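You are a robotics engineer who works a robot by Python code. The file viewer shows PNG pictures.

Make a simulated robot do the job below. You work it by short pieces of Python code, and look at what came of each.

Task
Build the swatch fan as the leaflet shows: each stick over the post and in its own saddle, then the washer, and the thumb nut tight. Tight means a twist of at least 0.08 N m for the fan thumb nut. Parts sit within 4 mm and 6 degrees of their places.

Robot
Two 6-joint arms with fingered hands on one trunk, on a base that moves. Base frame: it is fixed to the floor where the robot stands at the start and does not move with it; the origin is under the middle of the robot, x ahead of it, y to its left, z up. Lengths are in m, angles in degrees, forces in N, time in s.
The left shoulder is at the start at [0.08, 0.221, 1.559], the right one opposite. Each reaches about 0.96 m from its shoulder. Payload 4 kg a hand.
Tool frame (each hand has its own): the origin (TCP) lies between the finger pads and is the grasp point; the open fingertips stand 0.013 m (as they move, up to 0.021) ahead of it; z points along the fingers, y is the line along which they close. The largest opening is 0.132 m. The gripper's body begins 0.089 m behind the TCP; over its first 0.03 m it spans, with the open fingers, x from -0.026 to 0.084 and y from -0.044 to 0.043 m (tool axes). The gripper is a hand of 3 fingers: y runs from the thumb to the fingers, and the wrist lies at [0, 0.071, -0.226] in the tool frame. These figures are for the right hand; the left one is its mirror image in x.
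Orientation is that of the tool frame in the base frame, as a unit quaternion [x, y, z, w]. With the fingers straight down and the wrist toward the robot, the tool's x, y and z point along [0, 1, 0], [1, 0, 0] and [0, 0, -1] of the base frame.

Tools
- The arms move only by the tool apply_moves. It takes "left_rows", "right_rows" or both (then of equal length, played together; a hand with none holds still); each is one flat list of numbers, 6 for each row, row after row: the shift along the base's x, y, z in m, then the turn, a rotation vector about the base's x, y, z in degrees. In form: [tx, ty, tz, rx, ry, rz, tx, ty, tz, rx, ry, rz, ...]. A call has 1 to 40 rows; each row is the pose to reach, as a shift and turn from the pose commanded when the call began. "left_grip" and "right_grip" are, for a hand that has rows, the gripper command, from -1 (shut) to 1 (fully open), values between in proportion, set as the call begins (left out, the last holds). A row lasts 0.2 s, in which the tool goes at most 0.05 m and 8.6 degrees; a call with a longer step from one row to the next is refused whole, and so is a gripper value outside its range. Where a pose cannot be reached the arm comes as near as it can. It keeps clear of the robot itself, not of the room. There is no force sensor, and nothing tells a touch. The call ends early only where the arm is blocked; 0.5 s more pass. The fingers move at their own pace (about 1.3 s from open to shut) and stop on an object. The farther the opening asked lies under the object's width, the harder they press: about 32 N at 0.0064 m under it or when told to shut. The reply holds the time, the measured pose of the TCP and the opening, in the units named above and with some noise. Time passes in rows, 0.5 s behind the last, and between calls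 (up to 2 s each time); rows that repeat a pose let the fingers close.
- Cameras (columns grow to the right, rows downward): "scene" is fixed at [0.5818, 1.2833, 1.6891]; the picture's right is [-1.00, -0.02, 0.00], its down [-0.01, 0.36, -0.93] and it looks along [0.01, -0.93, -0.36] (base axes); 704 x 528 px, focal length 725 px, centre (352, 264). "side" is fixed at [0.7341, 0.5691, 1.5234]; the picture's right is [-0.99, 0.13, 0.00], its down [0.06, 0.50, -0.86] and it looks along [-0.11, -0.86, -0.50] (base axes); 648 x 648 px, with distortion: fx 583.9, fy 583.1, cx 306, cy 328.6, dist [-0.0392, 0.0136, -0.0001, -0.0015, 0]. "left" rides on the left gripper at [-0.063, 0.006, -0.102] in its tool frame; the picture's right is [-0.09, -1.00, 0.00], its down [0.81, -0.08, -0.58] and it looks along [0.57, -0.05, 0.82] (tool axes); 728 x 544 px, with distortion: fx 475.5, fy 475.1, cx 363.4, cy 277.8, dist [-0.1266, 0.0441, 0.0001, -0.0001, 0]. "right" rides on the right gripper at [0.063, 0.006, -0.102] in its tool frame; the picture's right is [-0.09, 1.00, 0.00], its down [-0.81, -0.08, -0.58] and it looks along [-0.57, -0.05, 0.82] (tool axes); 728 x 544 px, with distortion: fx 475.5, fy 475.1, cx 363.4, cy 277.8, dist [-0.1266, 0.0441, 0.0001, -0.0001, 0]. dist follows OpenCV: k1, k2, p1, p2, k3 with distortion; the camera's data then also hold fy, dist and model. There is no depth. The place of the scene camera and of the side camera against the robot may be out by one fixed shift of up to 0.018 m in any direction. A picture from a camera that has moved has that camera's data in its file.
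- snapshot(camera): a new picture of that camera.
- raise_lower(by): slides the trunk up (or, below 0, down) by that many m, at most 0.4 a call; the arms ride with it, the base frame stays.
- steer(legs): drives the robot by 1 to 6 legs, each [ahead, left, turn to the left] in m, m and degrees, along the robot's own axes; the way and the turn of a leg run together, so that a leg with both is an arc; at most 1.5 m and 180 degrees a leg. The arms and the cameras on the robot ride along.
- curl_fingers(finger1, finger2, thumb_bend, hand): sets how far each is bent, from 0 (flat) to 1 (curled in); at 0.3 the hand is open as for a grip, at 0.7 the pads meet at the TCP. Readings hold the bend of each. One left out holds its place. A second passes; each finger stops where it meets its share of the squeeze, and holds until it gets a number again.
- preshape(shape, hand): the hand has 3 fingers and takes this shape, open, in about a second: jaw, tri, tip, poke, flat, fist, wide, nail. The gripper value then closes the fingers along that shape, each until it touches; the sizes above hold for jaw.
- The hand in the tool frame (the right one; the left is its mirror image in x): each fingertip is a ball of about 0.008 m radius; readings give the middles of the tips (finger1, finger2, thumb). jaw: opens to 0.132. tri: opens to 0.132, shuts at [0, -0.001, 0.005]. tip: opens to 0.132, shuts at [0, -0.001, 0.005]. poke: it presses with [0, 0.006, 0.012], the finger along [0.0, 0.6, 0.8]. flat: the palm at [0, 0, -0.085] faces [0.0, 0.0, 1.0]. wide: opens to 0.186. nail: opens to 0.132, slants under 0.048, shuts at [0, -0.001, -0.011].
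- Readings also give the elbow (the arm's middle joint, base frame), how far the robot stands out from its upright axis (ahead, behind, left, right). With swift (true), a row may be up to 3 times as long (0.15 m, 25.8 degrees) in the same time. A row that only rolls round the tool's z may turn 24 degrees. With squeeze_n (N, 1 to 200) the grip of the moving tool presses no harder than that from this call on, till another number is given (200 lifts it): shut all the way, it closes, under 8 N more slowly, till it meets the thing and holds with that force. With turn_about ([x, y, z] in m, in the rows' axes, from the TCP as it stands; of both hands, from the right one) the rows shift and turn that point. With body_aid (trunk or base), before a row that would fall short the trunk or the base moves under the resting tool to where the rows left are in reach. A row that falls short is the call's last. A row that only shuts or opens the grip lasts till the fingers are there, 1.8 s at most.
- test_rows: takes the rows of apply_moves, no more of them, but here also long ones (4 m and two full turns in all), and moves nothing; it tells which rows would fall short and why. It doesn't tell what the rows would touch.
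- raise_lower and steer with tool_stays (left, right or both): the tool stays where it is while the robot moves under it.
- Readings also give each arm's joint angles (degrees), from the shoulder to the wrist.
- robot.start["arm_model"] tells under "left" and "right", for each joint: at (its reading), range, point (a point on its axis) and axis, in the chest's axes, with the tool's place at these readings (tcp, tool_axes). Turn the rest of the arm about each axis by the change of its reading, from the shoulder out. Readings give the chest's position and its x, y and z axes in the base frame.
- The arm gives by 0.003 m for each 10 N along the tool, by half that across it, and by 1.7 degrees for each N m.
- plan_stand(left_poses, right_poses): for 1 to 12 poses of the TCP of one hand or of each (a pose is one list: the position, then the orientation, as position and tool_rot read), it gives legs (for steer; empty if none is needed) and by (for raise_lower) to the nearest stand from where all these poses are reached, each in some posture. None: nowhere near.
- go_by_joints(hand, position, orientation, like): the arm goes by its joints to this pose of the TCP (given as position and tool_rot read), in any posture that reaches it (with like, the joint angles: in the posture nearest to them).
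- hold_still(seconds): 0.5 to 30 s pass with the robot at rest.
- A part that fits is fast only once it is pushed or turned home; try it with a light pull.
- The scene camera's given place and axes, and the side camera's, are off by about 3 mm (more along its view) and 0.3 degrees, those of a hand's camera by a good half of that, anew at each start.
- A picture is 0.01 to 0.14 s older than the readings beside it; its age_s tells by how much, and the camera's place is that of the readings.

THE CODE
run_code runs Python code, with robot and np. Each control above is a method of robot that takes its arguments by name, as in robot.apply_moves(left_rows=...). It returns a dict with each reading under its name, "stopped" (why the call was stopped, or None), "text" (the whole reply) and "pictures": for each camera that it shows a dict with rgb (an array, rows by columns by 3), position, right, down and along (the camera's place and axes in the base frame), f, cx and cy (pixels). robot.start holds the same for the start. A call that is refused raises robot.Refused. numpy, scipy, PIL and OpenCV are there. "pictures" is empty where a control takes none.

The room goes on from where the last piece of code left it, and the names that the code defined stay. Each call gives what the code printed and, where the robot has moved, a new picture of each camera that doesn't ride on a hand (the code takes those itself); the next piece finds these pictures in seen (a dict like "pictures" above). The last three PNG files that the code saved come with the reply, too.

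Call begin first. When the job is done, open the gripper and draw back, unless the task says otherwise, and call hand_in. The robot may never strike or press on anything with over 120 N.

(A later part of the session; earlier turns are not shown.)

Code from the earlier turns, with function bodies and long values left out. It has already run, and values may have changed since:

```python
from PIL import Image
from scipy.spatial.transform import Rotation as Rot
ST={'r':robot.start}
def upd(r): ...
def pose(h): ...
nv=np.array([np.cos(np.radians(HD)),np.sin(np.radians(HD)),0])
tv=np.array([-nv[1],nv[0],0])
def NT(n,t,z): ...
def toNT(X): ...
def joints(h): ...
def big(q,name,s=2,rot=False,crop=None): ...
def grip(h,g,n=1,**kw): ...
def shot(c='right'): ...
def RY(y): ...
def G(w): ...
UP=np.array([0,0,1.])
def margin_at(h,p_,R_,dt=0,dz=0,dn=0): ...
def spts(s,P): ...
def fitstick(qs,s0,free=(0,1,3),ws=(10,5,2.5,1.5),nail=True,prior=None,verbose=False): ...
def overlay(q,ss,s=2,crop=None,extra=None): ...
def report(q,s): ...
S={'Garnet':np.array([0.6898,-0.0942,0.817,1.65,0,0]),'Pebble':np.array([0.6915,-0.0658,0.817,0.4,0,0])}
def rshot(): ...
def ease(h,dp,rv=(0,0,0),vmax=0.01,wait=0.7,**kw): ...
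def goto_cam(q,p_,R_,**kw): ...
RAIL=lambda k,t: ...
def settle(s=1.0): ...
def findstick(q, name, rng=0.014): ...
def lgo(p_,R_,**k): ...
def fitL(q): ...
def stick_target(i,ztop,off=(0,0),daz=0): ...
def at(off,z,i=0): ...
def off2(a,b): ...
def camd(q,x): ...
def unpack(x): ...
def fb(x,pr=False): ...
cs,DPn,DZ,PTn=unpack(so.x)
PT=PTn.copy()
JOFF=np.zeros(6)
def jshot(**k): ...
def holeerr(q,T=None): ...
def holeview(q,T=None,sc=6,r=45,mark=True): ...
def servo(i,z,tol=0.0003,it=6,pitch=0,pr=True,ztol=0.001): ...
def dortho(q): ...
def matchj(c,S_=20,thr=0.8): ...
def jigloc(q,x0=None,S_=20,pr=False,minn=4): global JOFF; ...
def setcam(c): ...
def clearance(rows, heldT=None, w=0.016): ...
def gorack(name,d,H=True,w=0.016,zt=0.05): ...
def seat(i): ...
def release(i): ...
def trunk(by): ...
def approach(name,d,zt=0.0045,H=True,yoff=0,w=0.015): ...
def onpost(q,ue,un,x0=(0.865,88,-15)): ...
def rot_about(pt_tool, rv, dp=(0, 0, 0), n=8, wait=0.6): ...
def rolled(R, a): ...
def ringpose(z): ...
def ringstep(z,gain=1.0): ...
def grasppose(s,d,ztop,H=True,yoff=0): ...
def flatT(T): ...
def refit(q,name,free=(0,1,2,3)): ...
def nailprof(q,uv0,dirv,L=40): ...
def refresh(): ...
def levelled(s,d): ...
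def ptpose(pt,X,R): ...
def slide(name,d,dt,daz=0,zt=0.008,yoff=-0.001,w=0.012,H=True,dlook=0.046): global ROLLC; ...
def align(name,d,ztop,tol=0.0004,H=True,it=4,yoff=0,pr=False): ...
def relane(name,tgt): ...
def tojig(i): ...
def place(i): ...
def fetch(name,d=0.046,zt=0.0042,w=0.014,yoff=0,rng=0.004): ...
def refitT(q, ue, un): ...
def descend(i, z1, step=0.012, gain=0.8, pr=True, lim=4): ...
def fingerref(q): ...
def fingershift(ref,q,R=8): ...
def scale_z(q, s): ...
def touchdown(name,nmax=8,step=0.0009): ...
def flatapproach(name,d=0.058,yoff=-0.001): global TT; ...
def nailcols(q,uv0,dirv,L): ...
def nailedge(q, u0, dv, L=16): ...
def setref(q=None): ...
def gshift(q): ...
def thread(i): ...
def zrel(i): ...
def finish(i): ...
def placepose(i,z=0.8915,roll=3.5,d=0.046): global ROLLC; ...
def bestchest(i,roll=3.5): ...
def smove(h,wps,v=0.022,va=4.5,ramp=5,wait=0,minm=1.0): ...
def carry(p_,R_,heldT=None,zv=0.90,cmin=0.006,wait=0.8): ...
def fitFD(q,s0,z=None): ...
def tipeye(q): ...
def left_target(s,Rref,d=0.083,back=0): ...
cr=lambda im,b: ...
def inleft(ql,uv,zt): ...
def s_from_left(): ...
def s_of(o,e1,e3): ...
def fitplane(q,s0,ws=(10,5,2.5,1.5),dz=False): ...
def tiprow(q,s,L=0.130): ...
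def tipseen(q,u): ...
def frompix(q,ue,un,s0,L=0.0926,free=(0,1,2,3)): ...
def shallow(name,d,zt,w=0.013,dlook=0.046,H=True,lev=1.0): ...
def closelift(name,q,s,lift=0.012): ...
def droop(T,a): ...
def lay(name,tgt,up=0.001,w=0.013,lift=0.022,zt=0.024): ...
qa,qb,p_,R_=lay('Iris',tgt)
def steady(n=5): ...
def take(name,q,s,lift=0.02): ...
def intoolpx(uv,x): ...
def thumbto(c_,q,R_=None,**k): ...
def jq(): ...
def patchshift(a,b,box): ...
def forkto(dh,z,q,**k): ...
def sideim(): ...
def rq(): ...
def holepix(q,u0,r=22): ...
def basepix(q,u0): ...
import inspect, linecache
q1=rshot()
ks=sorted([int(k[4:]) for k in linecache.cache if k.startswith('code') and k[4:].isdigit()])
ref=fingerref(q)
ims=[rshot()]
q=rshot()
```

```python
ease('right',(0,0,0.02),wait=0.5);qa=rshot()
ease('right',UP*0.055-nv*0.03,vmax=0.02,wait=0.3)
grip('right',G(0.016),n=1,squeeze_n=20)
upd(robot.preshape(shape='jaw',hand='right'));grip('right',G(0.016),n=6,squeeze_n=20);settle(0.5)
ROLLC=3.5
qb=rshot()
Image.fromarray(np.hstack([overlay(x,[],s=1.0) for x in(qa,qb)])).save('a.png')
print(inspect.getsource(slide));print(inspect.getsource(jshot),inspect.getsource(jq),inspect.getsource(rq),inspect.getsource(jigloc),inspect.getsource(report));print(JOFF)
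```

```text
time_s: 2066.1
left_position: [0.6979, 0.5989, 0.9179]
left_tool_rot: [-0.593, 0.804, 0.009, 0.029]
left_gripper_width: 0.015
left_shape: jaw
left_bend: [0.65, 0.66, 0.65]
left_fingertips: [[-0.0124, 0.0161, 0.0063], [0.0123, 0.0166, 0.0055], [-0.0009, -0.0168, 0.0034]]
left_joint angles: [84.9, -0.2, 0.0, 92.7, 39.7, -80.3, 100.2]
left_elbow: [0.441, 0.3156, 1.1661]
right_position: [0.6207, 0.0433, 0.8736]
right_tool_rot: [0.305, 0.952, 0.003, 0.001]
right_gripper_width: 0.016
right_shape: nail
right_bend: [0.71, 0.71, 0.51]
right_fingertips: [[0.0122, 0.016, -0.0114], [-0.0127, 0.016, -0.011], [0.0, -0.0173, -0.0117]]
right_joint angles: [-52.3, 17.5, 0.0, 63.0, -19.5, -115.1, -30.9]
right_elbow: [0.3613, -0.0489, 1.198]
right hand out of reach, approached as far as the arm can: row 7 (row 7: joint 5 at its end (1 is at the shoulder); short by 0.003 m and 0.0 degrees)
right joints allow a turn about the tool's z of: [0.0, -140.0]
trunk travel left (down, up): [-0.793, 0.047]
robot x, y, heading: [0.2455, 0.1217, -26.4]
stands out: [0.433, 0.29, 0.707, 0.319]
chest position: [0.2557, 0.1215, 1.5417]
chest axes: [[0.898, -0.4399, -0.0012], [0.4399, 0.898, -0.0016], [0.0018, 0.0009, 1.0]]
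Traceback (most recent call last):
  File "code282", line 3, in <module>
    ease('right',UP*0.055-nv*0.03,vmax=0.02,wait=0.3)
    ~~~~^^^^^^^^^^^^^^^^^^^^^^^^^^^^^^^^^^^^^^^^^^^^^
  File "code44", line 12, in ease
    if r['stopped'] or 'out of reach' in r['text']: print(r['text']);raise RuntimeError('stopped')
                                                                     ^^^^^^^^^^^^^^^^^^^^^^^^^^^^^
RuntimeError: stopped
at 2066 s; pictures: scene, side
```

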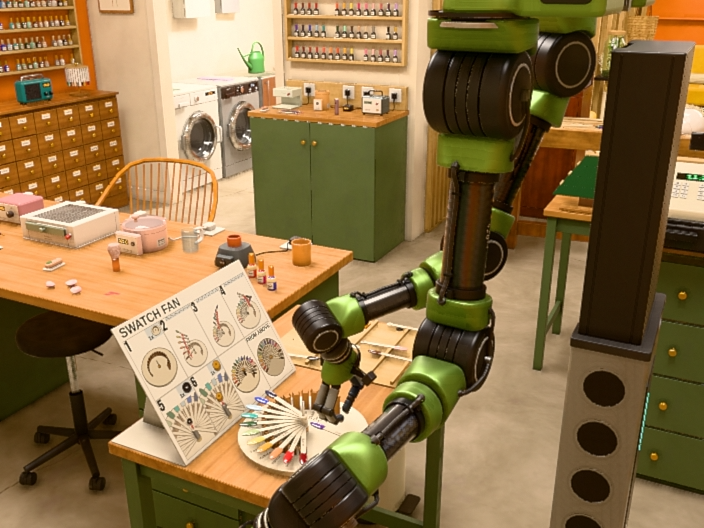

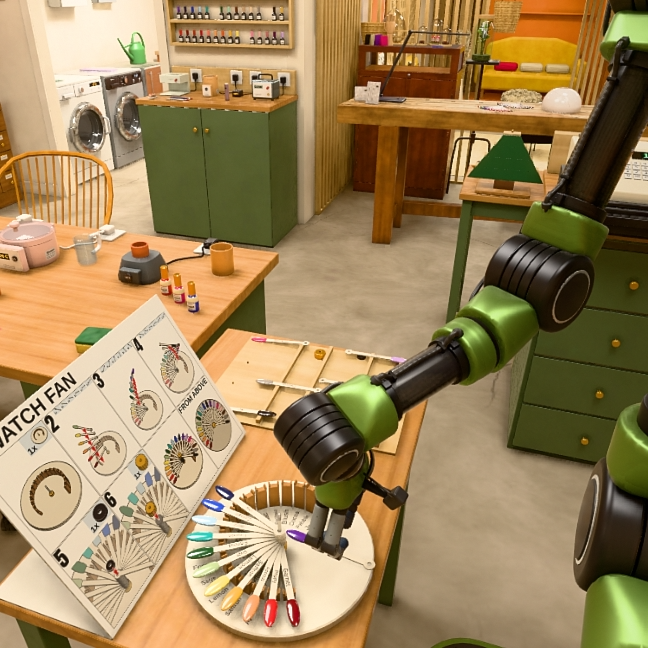

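```python
ease('right',-UP*0.003,wait=0)
grip('right',G(0.016),n=1,squeeze_n=20)
upd(robot.preshape(shape='jaw',hand='right'));grip('right',G(0.016),n=6,squeeze_n=20);settle(0.5)
ROLLC=3.5
qb=rshot()
Image.fromarray(np.hstack([overlay(x,[],s=1.0) for x in(qa,qb)])).save('a.png')
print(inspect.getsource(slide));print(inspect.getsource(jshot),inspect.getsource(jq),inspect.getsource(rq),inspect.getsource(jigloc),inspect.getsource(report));print(JOFF)
for dz in(0,0.013,0.03):
    for n,t,z in((0.495,0.355,0.822),(0.495,0.355,0.85),(0.53,0.355,0.826),(0.53,0.34,0.88),(0.56,0.32,0.91),(0.575,0.29,0.826)):
        print(dz,n,t,z,[round(margin_at('right',NT(n,t,z),RY(y),dz=dz)[0],1) for y in(80,95,110)])
```

```text
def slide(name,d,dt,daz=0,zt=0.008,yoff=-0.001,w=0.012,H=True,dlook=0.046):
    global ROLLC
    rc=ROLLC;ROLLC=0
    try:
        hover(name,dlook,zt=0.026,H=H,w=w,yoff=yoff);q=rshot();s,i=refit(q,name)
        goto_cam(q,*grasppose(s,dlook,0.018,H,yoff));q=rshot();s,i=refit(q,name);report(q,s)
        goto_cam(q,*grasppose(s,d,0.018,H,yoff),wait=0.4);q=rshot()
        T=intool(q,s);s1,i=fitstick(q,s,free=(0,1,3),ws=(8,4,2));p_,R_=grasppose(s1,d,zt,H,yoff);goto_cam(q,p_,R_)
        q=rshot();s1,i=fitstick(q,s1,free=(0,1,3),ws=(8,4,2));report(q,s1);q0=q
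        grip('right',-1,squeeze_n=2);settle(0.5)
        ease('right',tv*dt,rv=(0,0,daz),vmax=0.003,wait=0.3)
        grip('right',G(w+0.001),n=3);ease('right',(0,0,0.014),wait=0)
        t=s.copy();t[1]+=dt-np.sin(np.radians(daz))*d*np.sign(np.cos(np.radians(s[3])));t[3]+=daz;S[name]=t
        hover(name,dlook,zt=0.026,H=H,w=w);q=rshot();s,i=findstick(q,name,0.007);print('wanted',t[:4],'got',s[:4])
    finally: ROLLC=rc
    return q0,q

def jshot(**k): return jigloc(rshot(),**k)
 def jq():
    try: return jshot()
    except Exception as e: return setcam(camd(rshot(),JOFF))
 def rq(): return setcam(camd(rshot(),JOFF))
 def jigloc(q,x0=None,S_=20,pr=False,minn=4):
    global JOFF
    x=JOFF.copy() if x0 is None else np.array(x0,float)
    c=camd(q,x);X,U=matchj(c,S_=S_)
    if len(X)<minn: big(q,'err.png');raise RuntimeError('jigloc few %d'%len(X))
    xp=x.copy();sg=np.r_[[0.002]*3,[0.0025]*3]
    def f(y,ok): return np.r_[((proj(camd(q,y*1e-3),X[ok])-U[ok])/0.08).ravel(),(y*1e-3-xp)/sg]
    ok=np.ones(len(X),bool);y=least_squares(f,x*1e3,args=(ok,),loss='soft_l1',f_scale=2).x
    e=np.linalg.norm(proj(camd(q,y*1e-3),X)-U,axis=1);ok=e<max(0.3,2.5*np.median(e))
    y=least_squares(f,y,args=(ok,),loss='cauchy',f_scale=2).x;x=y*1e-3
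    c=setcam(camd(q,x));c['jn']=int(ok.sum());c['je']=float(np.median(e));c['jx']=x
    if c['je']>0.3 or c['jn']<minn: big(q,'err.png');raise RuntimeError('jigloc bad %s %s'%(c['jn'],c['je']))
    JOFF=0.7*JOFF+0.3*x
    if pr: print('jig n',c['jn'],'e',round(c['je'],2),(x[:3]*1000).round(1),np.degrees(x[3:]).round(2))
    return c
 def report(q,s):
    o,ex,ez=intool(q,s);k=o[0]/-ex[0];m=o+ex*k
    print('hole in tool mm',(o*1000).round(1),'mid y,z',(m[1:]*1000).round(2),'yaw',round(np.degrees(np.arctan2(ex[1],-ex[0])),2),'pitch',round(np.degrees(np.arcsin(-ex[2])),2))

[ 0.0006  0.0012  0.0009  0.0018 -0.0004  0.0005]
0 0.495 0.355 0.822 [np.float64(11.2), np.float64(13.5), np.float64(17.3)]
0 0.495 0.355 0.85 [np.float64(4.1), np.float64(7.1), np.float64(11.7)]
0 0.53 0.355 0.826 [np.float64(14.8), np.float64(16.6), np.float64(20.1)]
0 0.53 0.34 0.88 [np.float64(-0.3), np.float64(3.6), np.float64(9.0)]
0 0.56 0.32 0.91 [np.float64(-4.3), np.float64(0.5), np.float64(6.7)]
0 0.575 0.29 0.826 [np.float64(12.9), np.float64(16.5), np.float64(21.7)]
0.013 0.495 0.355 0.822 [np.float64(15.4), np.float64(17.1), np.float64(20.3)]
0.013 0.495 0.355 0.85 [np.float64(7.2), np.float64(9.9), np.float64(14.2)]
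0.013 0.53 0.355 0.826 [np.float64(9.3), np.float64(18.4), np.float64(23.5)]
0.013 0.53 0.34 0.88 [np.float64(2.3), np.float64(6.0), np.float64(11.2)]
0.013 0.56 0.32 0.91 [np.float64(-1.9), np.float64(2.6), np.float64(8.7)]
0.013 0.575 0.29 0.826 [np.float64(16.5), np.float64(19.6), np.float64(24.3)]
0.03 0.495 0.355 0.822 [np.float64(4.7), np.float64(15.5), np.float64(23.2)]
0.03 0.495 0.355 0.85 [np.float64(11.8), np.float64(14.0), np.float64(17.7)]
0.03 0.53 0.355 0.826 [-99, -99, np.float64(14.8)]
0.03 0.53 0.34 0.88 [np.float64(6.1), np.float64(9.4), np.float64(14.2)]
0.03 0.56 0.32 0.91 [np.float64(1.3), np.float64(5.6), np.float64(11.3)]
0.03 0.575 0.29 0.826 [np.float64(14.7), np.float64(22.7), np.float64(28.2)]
at 2072 s; pictures: scene, side, a.png
```

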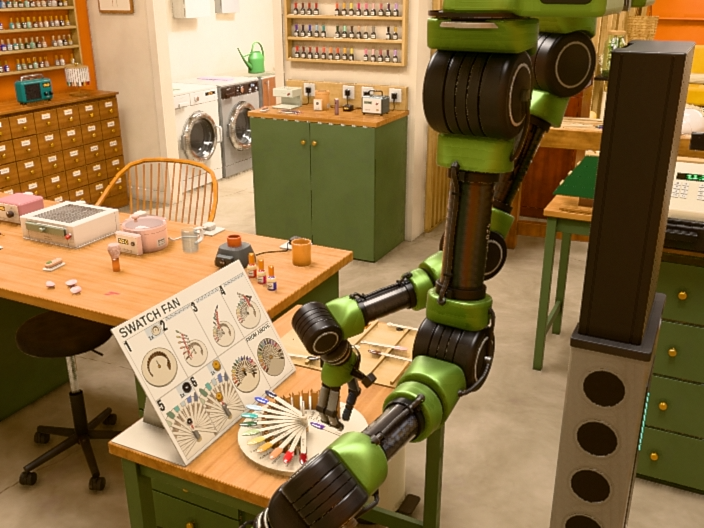

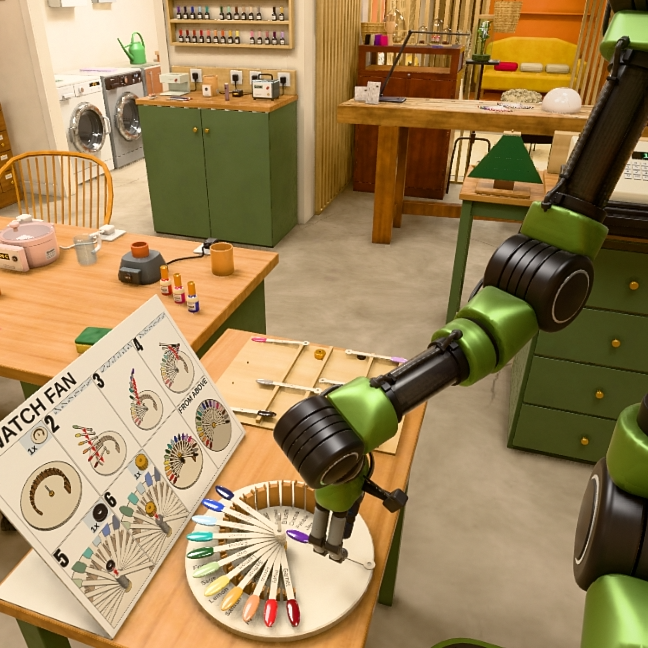

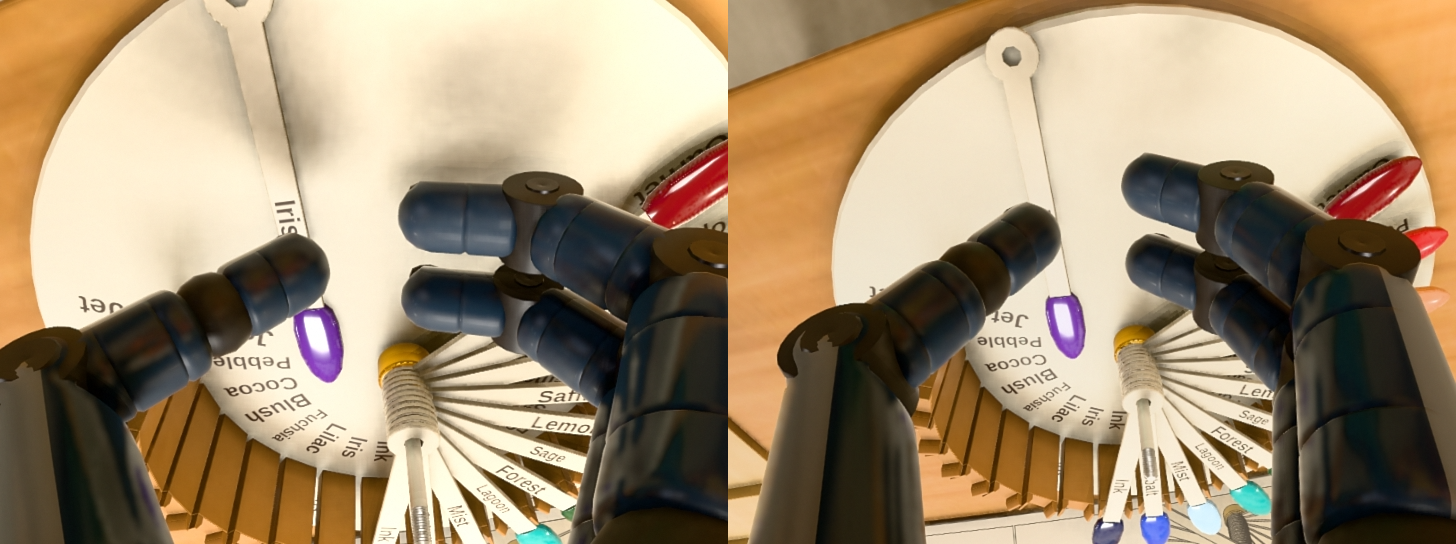

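```python
q=jq();print(q.get('jn'),toNT(q['tp']),toNT(rshot()['tp']))
s0=np.array([0.51,0.29,0.8206,0,0,0])
ue=holepix(q,(283,57),18);un=np.array([333.5,297.0]);print(ue)
s=frompix(q,ue,un,s0);print(s)
s2=frompix(q,ue,un,s0,free=(0,1,3));print(s2)
s3,i=fitstick(q,s2,free=(0,1,2,3),ws=(3,2,1.5));print(s3,i)
ang=np.radians(np.arange(100,260,4.));c0=toNT(PT)
rim=[NT(c0[0]+0.125*np.cos(a),c0[1]+0.125*np.sin(a),DZ) for a in ang]
Image.fromarray(overlay(q,[s2],s=2.2,crop=(60,0,728,400),extra=rim)).save('a.png')
def ballclear(s,d,w=0.014):
    p_,R_=grasppose(s,d,0.0042);out=[]
    for b in ([0.0123,0.008+w/2,0.006],[-0.0124,0.008+w/2,0.006],[0,-0.009-w/2,0.004],[-0.0124,0.012,0.006],[0,-0.013,0.004]):
        c=toNT(p_+R_.apply(b));r=np.hypot(*(c[:2]-c0[:2]))-0.125;out.append((np.hypot(r,max(0,c[2]-DZ))*np.sign(r)-0.008)*1000)
    cg=toNT(spts(s,np.array([[0.068,0]]))[0]);return np.round(out,1),round((0.125-np.hypot(*(cg[:2]-c0[:2])))*1000,1)
for phi,az in((180,20),(170,10),(165,5),(160,0),(160,10),(155,0)):
    for de in(0.058,0.061):
        e=c0[:2]+0.125*np.array([np.cos(np.radians(phi)),np.sin(np.radians(phi))]);h=e-de*np.array([np.cos(np.radians(az)),np.sin(np.radians(az))])
        print(phi,az,de,h.round(4),ballclear(np.r_[h,0.8206,az,0,0],0.044))
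```

```text
14 [0.5387 0.3124 0.8722] [0.5379 0.313  0.8726]
[283.1396  56.2078]
[ 0.4998  0.2982  0.8206 -7.4073  0.      0.    ]
[ 0.4998  0.2982  0.8206 -7.4075  0.      0.    ]
[ 0.4998  0.298   0.8197 -7.972   0.      0.    ] {'n': [20, 32, 40, 10], 'med': [-0.16, 0.44, 0.1, 0.06], 'mad': 0.21}
180 20 0.058 [0.4461 0.2898] (array([22.1, -0.4,  1.4, -1.7,  2. ]), np.float64(9.3))
180 20 0.061 [0.4433 0.2887] (array([24.9,  2.3,  4.3,  1. ,  4.9]), np.float64(6.6))
170 10 0.058 [0.4454 0.3212] (array([22.1, -0.4,  1.4, -1.7,  2. ]), np.float64(9.3))
170 10 0.061 [0.4424 0.3207] (array([24.9,  2.3,  4.3,  1. ,  4.9]), np.float64(6.6))
165 5 0.058 [0.4471 0.3369] (array([22.1, -0.4,  1.4, -1.7,  2. ]), np.float64(9.3))
165 5 0.061 [0.4441 0.3366] (array([24.9,  2.3,  4.3,  1. ,  4.9]), np.float64(6.6))
160 0 0.058 [0.4501 0.3523] (array([22.1, -0.4,  1.4, -1.7,  2. ]), np.float64(9.3))
160 0 0.061 [0.4471 0.3523] (array([24.9,  2.3,  4.3,  1. ,  4.9]), np.float64(6.6))
160 10 0.058 [0.451  0.3423] (array([22.5,  1.8, -1.9,  0. , -0.8]), np.float64(8.6))
160 10 0.061 [0.448  0.3418] (array([25.1,  4.2,  0.9,  2.5,  1.9]), np.float64(6.0))
155 0 0.058 [0.4543 0.3624] (array([22.4,  0.7, -0.2, -0.8,  0.6]), np.float64(9.0))
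155 0 0.061 [0.4513 0.3624] (array([25.1,  3.3,  2.6,  1.8,  3.5]), np.float64(6.3))
at 2072 s; pictures: a.png
```

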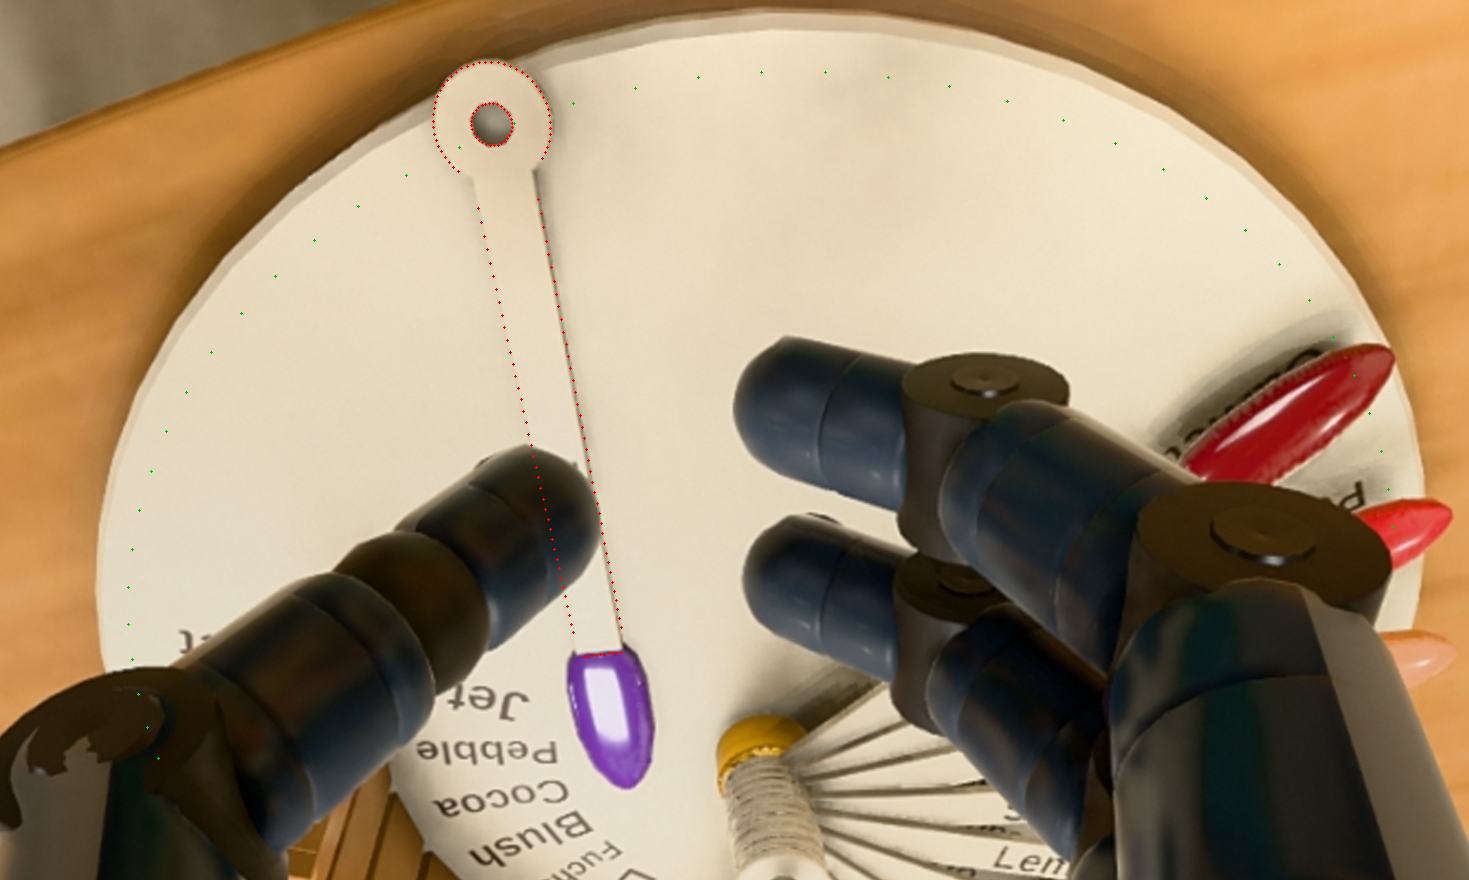

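```python
sI=s2.copy()
upd(robot.preshape(shape='nail',hand='right'));grip('right',G(0.013),n=6,squeeze_n=20);settle(0.5)
ROLLC=0
goto_cam(jq(),*grasppose(sI,0.046,0.018,True,0.0),vmax=0.015);q=jq();print(q.get('jn'),toNT(q['tp']),toNT(rshot()['tp']));report(q,sI)
a=overlay(q,[sI],s=1.5,crop=(200,0,560,500))
goto_cam(q,*grasppose(sI,0.060,0.0035,True,0.0));q=jq();print(q.get('jn'),toNT(q['tp']),toNT(rshot()['tp']));report(q,sI)
Image.fromarray(np.hstack([a,overlay(q,[sI],s=1.5,crop=(200,0,560,500))])).save('a.png');print(joints('right'),ST['r']['right_fingertips'])
```

```text
16 [0.5462 0.2922 0.8399] [0.5464 0.2914 0.8396]
hole in tool mm [46.7 -0.3 19.4] mid y,z [-0.07 19.27] yaw 0.25 pitch 0.2
15 [0.5587 0.2905 0.8246] [0.5585 0.2893 0.8221]
hole in tool mm [59.3  0.2  4.4] mid y,z [-0.01  4.02] yaw -0.2 pitch 0.4
[ -49.1   21.2    0.    48.   -21.4 -103.1  -32.4] [[0.0117, 0.0151, -0.0101], [-0.0124, 0.0139, -0.0101], [0.0001, -0.0154, -0.0122]]
at 2082 s; pictures: scene, side, a.png
```

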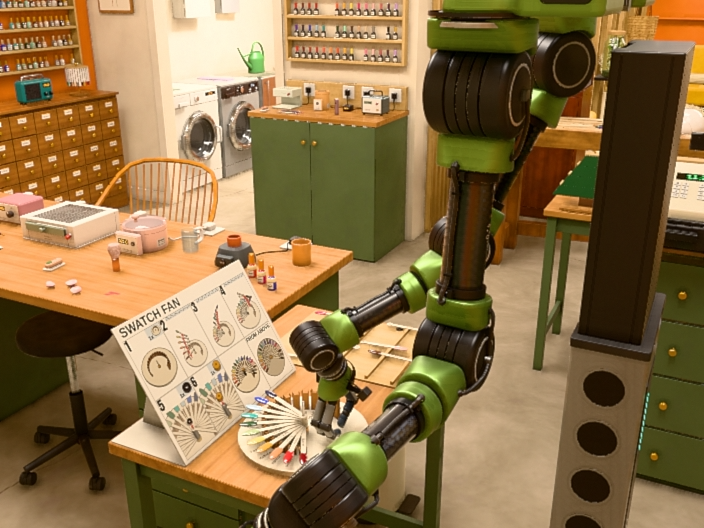

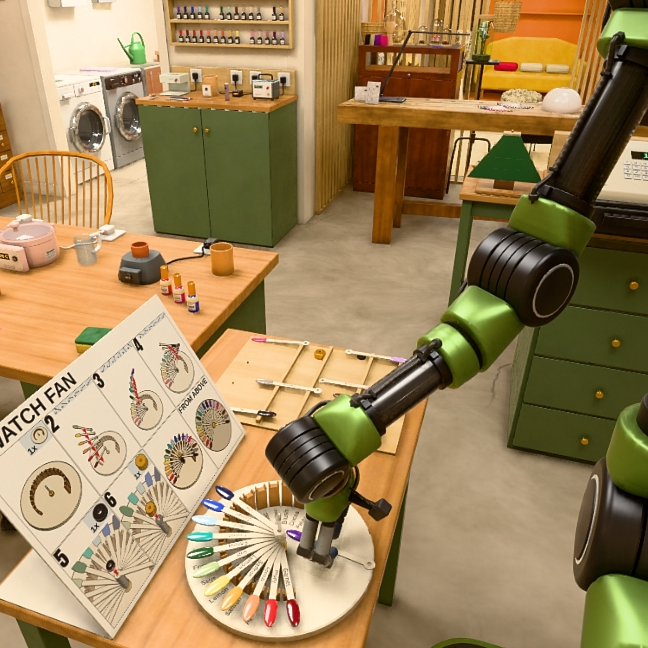

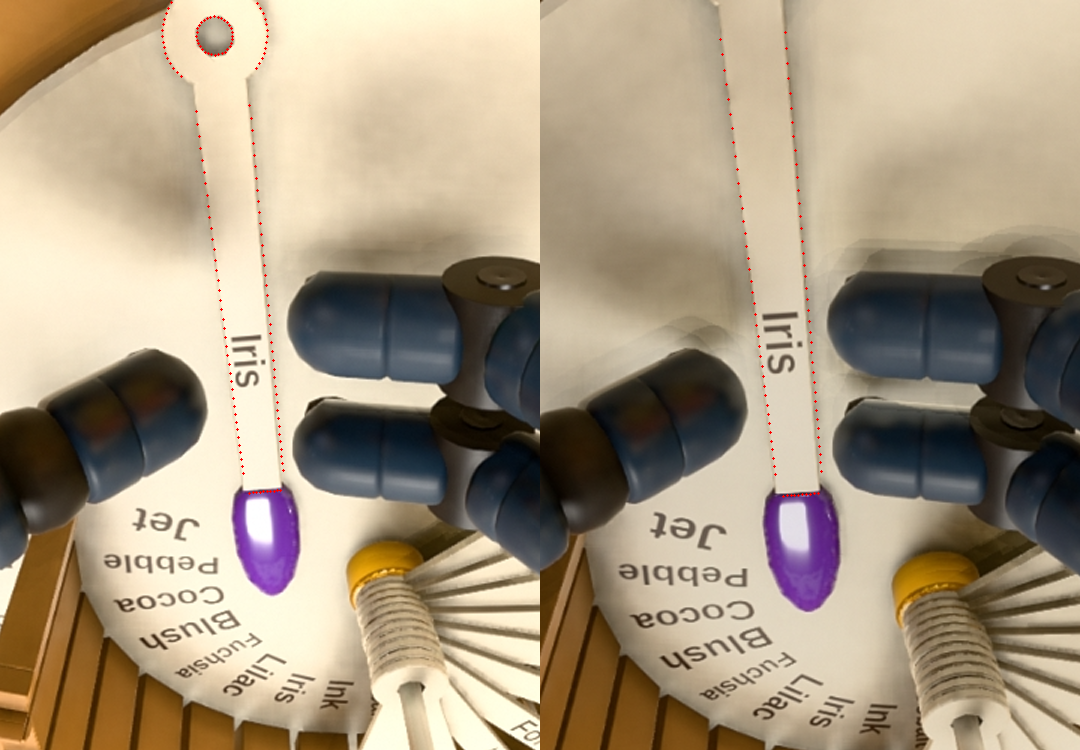

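```python
ease('right',(0,0,-0.005),wait=0.5);q=jq();z0=q['tp'][2];print('%.4f'%z0,q.get('jn'));ref=fingerref(q)
for k in range(1,8):
    ease('right',(0,0,-0.001),wait=0.5);q=jq()
    print(k,'%.4f cmd %.4f'%(q['tp'][2],z0-0.001*k),'rs %.4f'%q['tp0'][2],q.get('jn'),fingershift(ref,q).round(2).tolist(),(q['tips'][:,2]*1000).round(1))
    if q['tp'][2]<0.8158 or np.abs(fingershift(ref,q)[:,0]).max()>0.8: break
report(q,sI)
Image.fromarray(overlay(q,[sI],s=2,crop=(200,0,560,500))).save('a.png')
```

```text
0.8192 16
1 0.8185 cmd 0.8182 rs 0.8164 16 [[-0.02, 0.04], [0.01, 0.08], [-0.09, -0.13]] [-10.1 -10.1 -12.2]
2 0.8173 cmd 0.8172 rs 0.8153 16 [[-0.03, 0.03], [0.04, 0.14], [-0.03, -0.04]] [-10.1 -10.1 -12.2]
3 0.8169 cmd 0.8162 rs 0.8140 16 [[-0.03, 0.03], [0.06, 0.14], [0.64, 0.22]] [-10.1 -10.1 -12.2]
4 0.8169 cmd 0.8152 rs 0.8139 16 [[-0.03, 0.01], [0.05, 0.14], [-0.05, 0.31]] [-10.1 -10.1 -12.2]
5 0.8169 cmd 0.8142 rs 0.8139 16 [[-0.03, 0.02], [0.05, 0.14], [-0.87, 0.57]] [-10.1 -10.1 -11.7]
hole in tool mm [59.2 -0.2 -3.4] mid y,z [-0.42 -3.74] yaw -0.23 pitch 0.3
at 2089 s; pictures: scene, side, a.png
```

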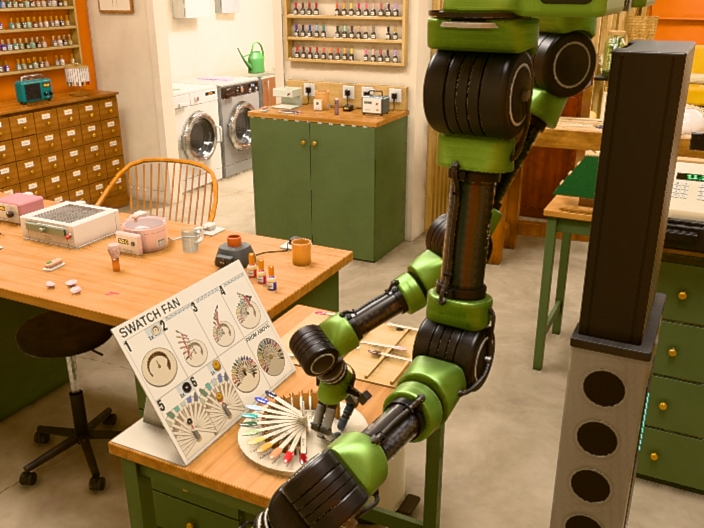

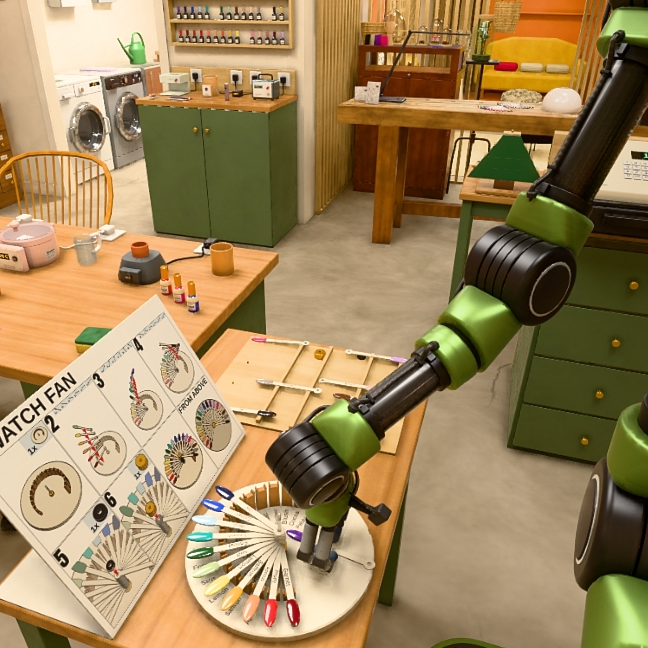

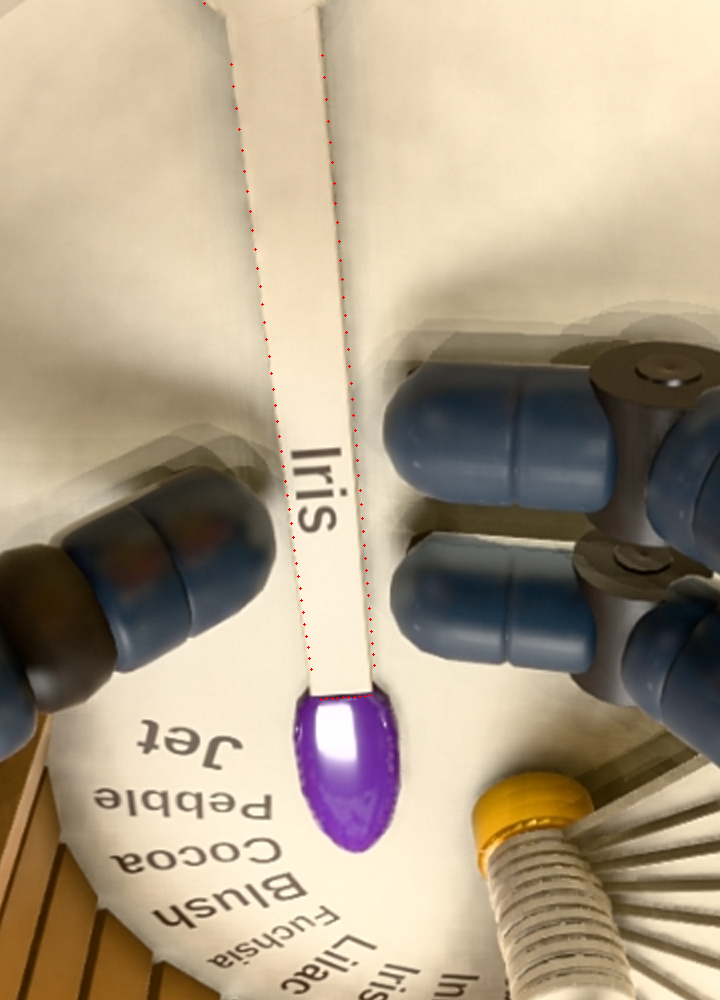

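```python
ease('right',(0,0,0.0017),wait=0.4);q0=jq();print('%.4f'%q0['tp'][2])
grip('right',-1,squeeze_n=4);settle(1.5)
q1=jq();print('%.4f'%q1['tp'][2],(np.array(ST['r']['right_fingertips'])*1000).round(1).tolist())
ease('right',(0,0,0.008),wait=1.0)
q2=jq();print('%.4f'%q2['tp'][2],(np.array(ST['r']['right_fingertips'])*1000).round(1).tolist())
Image.fromarray(np.hstack([overlay(x,[sI],s=1.7,crop=(230,0,510,480)) for x in(q0,q1,q2)])).save('a.png')
big(shot('side'),'b.png',7,crop=(270,500,400,590))
```

```text
0.8176
0.8162 [[12.2, 2.6, -10.8], [-11.4, 2.8, -12.1], [0.8, -4.4, -12.6]]
0.8238 [[12.0, 2.5, -12.0], [-12.3, 3.5, -10.6], [-0.3, -2.7, -13.0]]
at 2096 s; pictures: scene, side, a.png, b.png
```

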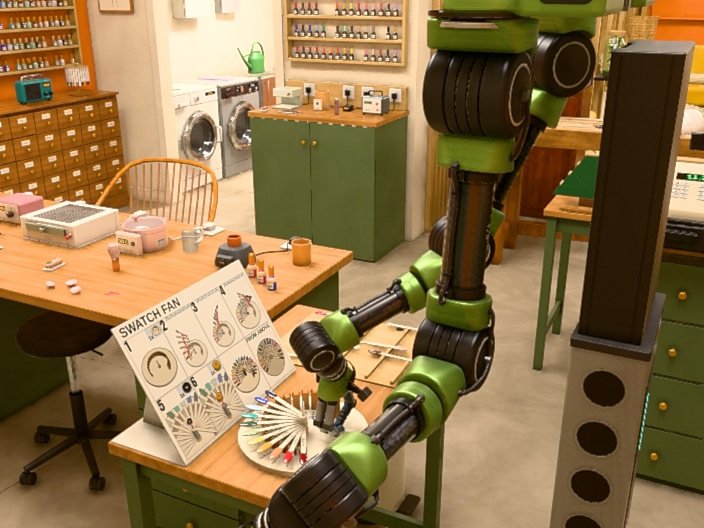

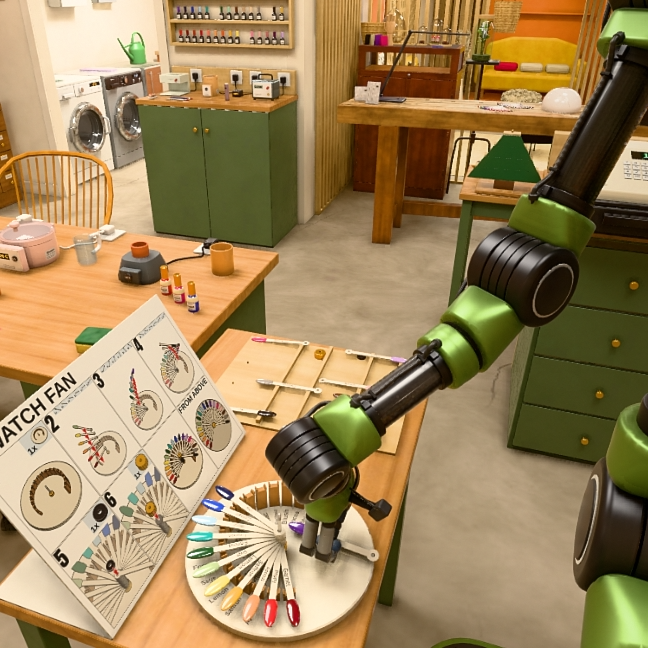

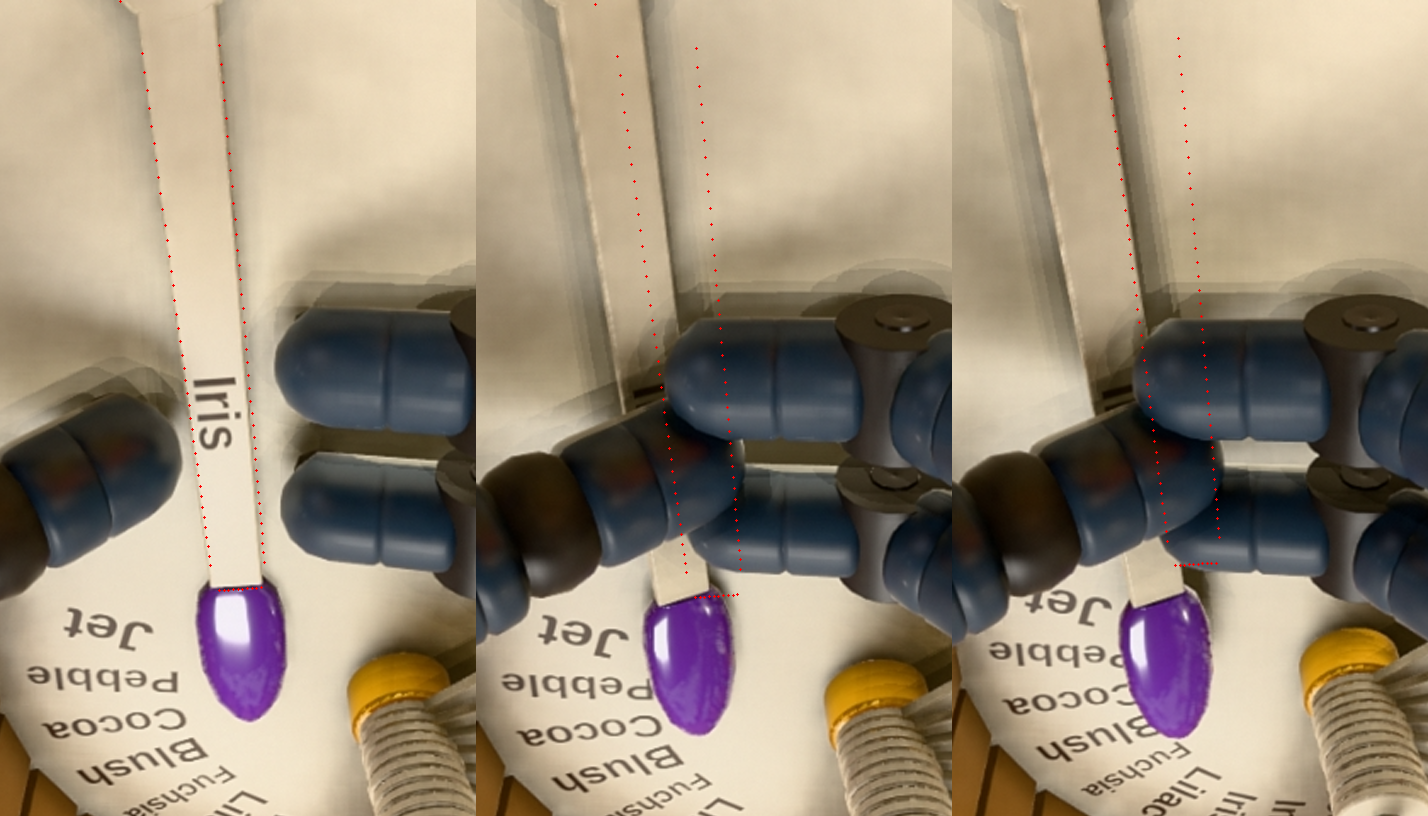

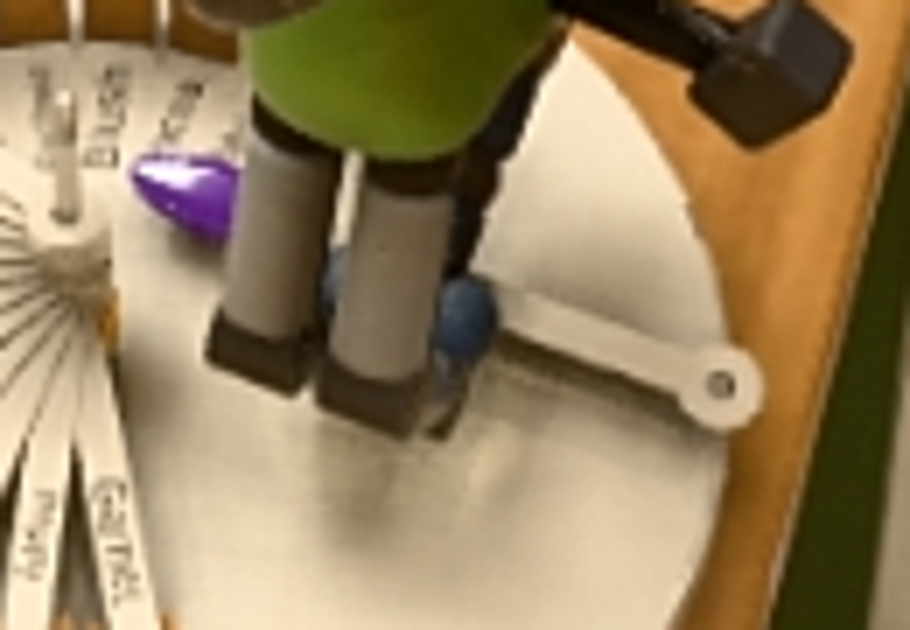

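```python
ease('right',(0,0,0.006),wait=2.0);q3=jq()
print(patchshift(q2,q3,(335,345,375,375)),(np.array(ST['r']['right_fingertips'])*1000).round(1).tolist())
Image.fromarray(np.hstack([overlay(x,[],s=1.7,crop=(230,0,510,480)) for x in(q2,q3)])).save('a.png')
for dz in(0,0.01,0.02):
    print(dz,[round(margin_at('right',NT(n,t,z),RY(y),dz=dz)[0],1) for n,t,z,y in((0.559,0.29,0.888,82),(0.57,0.27,0.888,86),(0.58,0.2,0.888,90),(0.588,0.01,0.84,90),(0.588,0.01,0.812,90),(0.656,0.0,0.812,90))])
print({k:np.round(v,4).tolist() for k,v in S.items() if k in('Lilac','Fuchsia','Blush','Cocoa','Pebble','Jet')})
print([RAIL(k,0.0) for k in range(4)] if True else '')
```

```text
(np.float64(-3.44), np.float64(-1.84)) [[12.1, 2.3, -11.8], [-12.3, 3.5, -10.6], [-0.4, -4.3, -11.4]]
0 [np.float64(-1.0), np.float64(0.9), np.float64(4.2), np.float64(24.7), np.float64(28.6), np.float64(32.4)]
0.01 [np.float64(0.8), np.float64(2.6), np.float64(5.7), np.float64(26.1), np.float64(30.1), np.float64(34.0)]
0.02 [np.float64(2.6), np.float64(4.3), np.float64(7.3), np.float64(27.5), np.float64(31.6), np.float64(35.7)]
{'Pebble': [0.6885, -0.0665, 0.8191, 1.89, 0.0, 0.0], 'Lilac': [0.6684, -0.2279, 0.8197, 181.44, 0.0, 0.0], 'Blush': [0.694, -0.1165, 0.8101, 174.2231, 6.9762, 0.0], 'Jet': [0.8691, 0.0326, 0.81, 181.6401, 5.6201, 0.0], 'Fuchsia': [0.7726, -0.227, 0.8203, 2.3832, -4.7985, 0.0], 'Cocoa': [0.5279, -0.0678, 0.8197, 0.39, 0.0, 0.0]}
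[0.7703399999999999, 0.5483399999999999, 0.61264, 0.7068399999999999]
at 2100 s; pictures: scene, side, a.png
```

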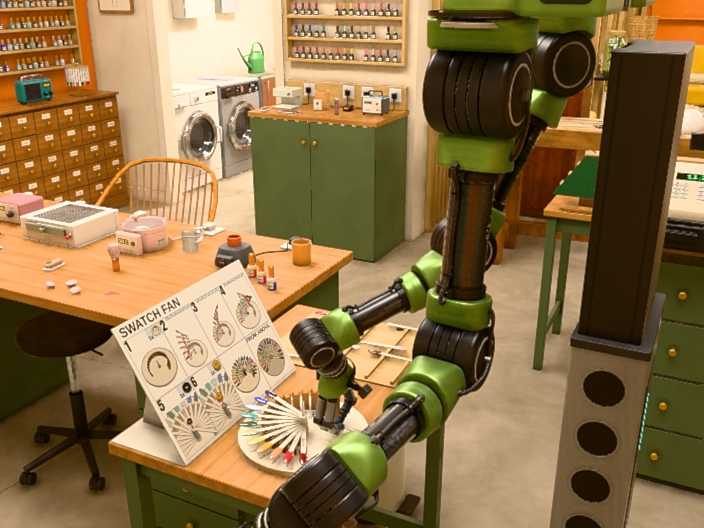

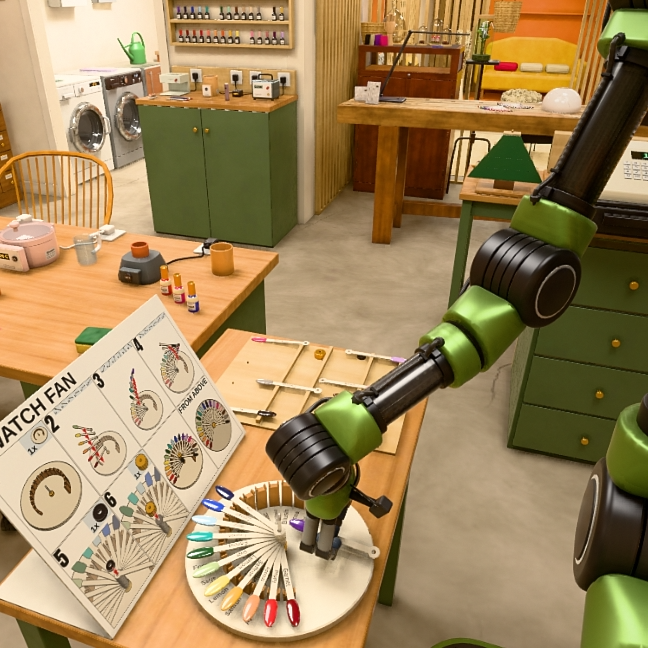

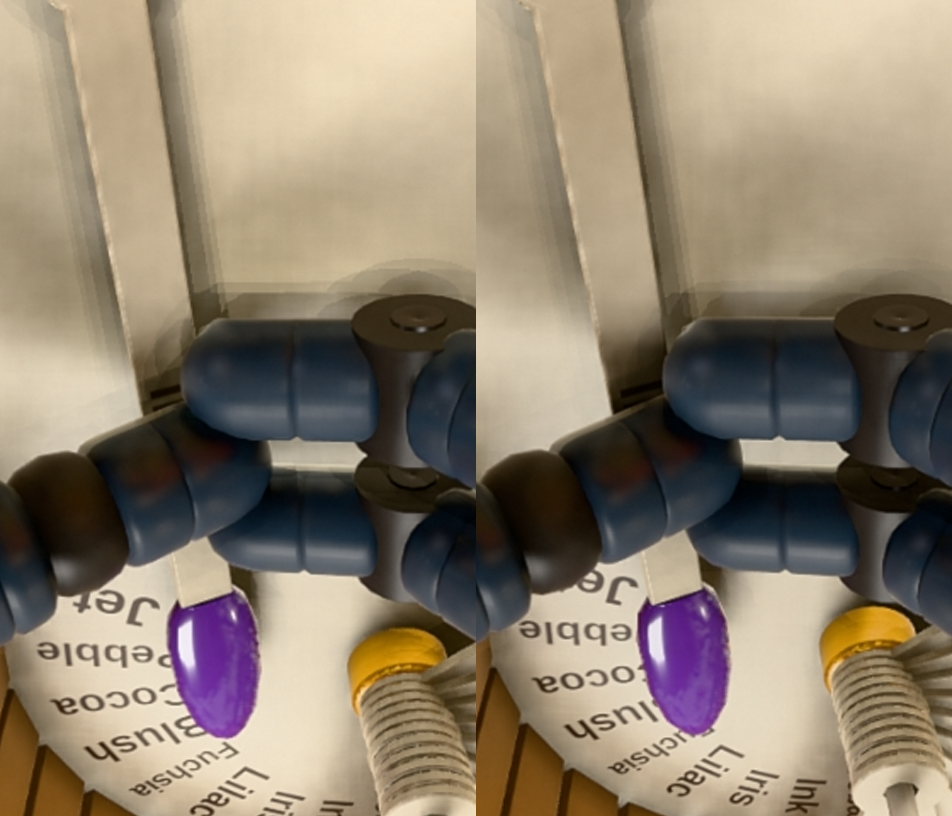

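```python
trunk(0.022)
qa=rshot();print(patchshift(q3,qa,(335,345,375,375)))
p0,R0=pose('right');Rl=Rot.from_euler('z',6.5,degrees=True)*R0
smove('right',[(np.r_[p0[:2],0.886],R0),(NT(0.572,0.262,0.886),R0),(NT(0.60,0.19,0.886),Rl),(NT(0.656,0.09,0.85),Rl),(NT(0.656,0.002,0.842),Rl)],v=0.022,wait=0.5,minm=0.3)
q=rshot();print(toNT(q['tp']),patchshift(qa,q,(335,345,375,375)),(np.array(ST['r']['right_fingertips'])*1000).round(1).tolist())
big(q,'a.png',1.5)
```

```text
chest [0.1767 0.221  1.5624] [0.5596 0.2902 0.8265] [-49.1  23.3   0.   41.7 -21.1 -99.3 -30.9]
(np.float64(0.29), np.float64(-0.14))
[0.6551 0.0018 0.8426] (np.float64(2.64), np.float64(-1.04)) [[12.1, 2.3, -11.8], [-12.3, 3.5, -10.6], [-0.4, -4.3, -11.4]]
at 2110 s; pictures: scene, side, a.png
```

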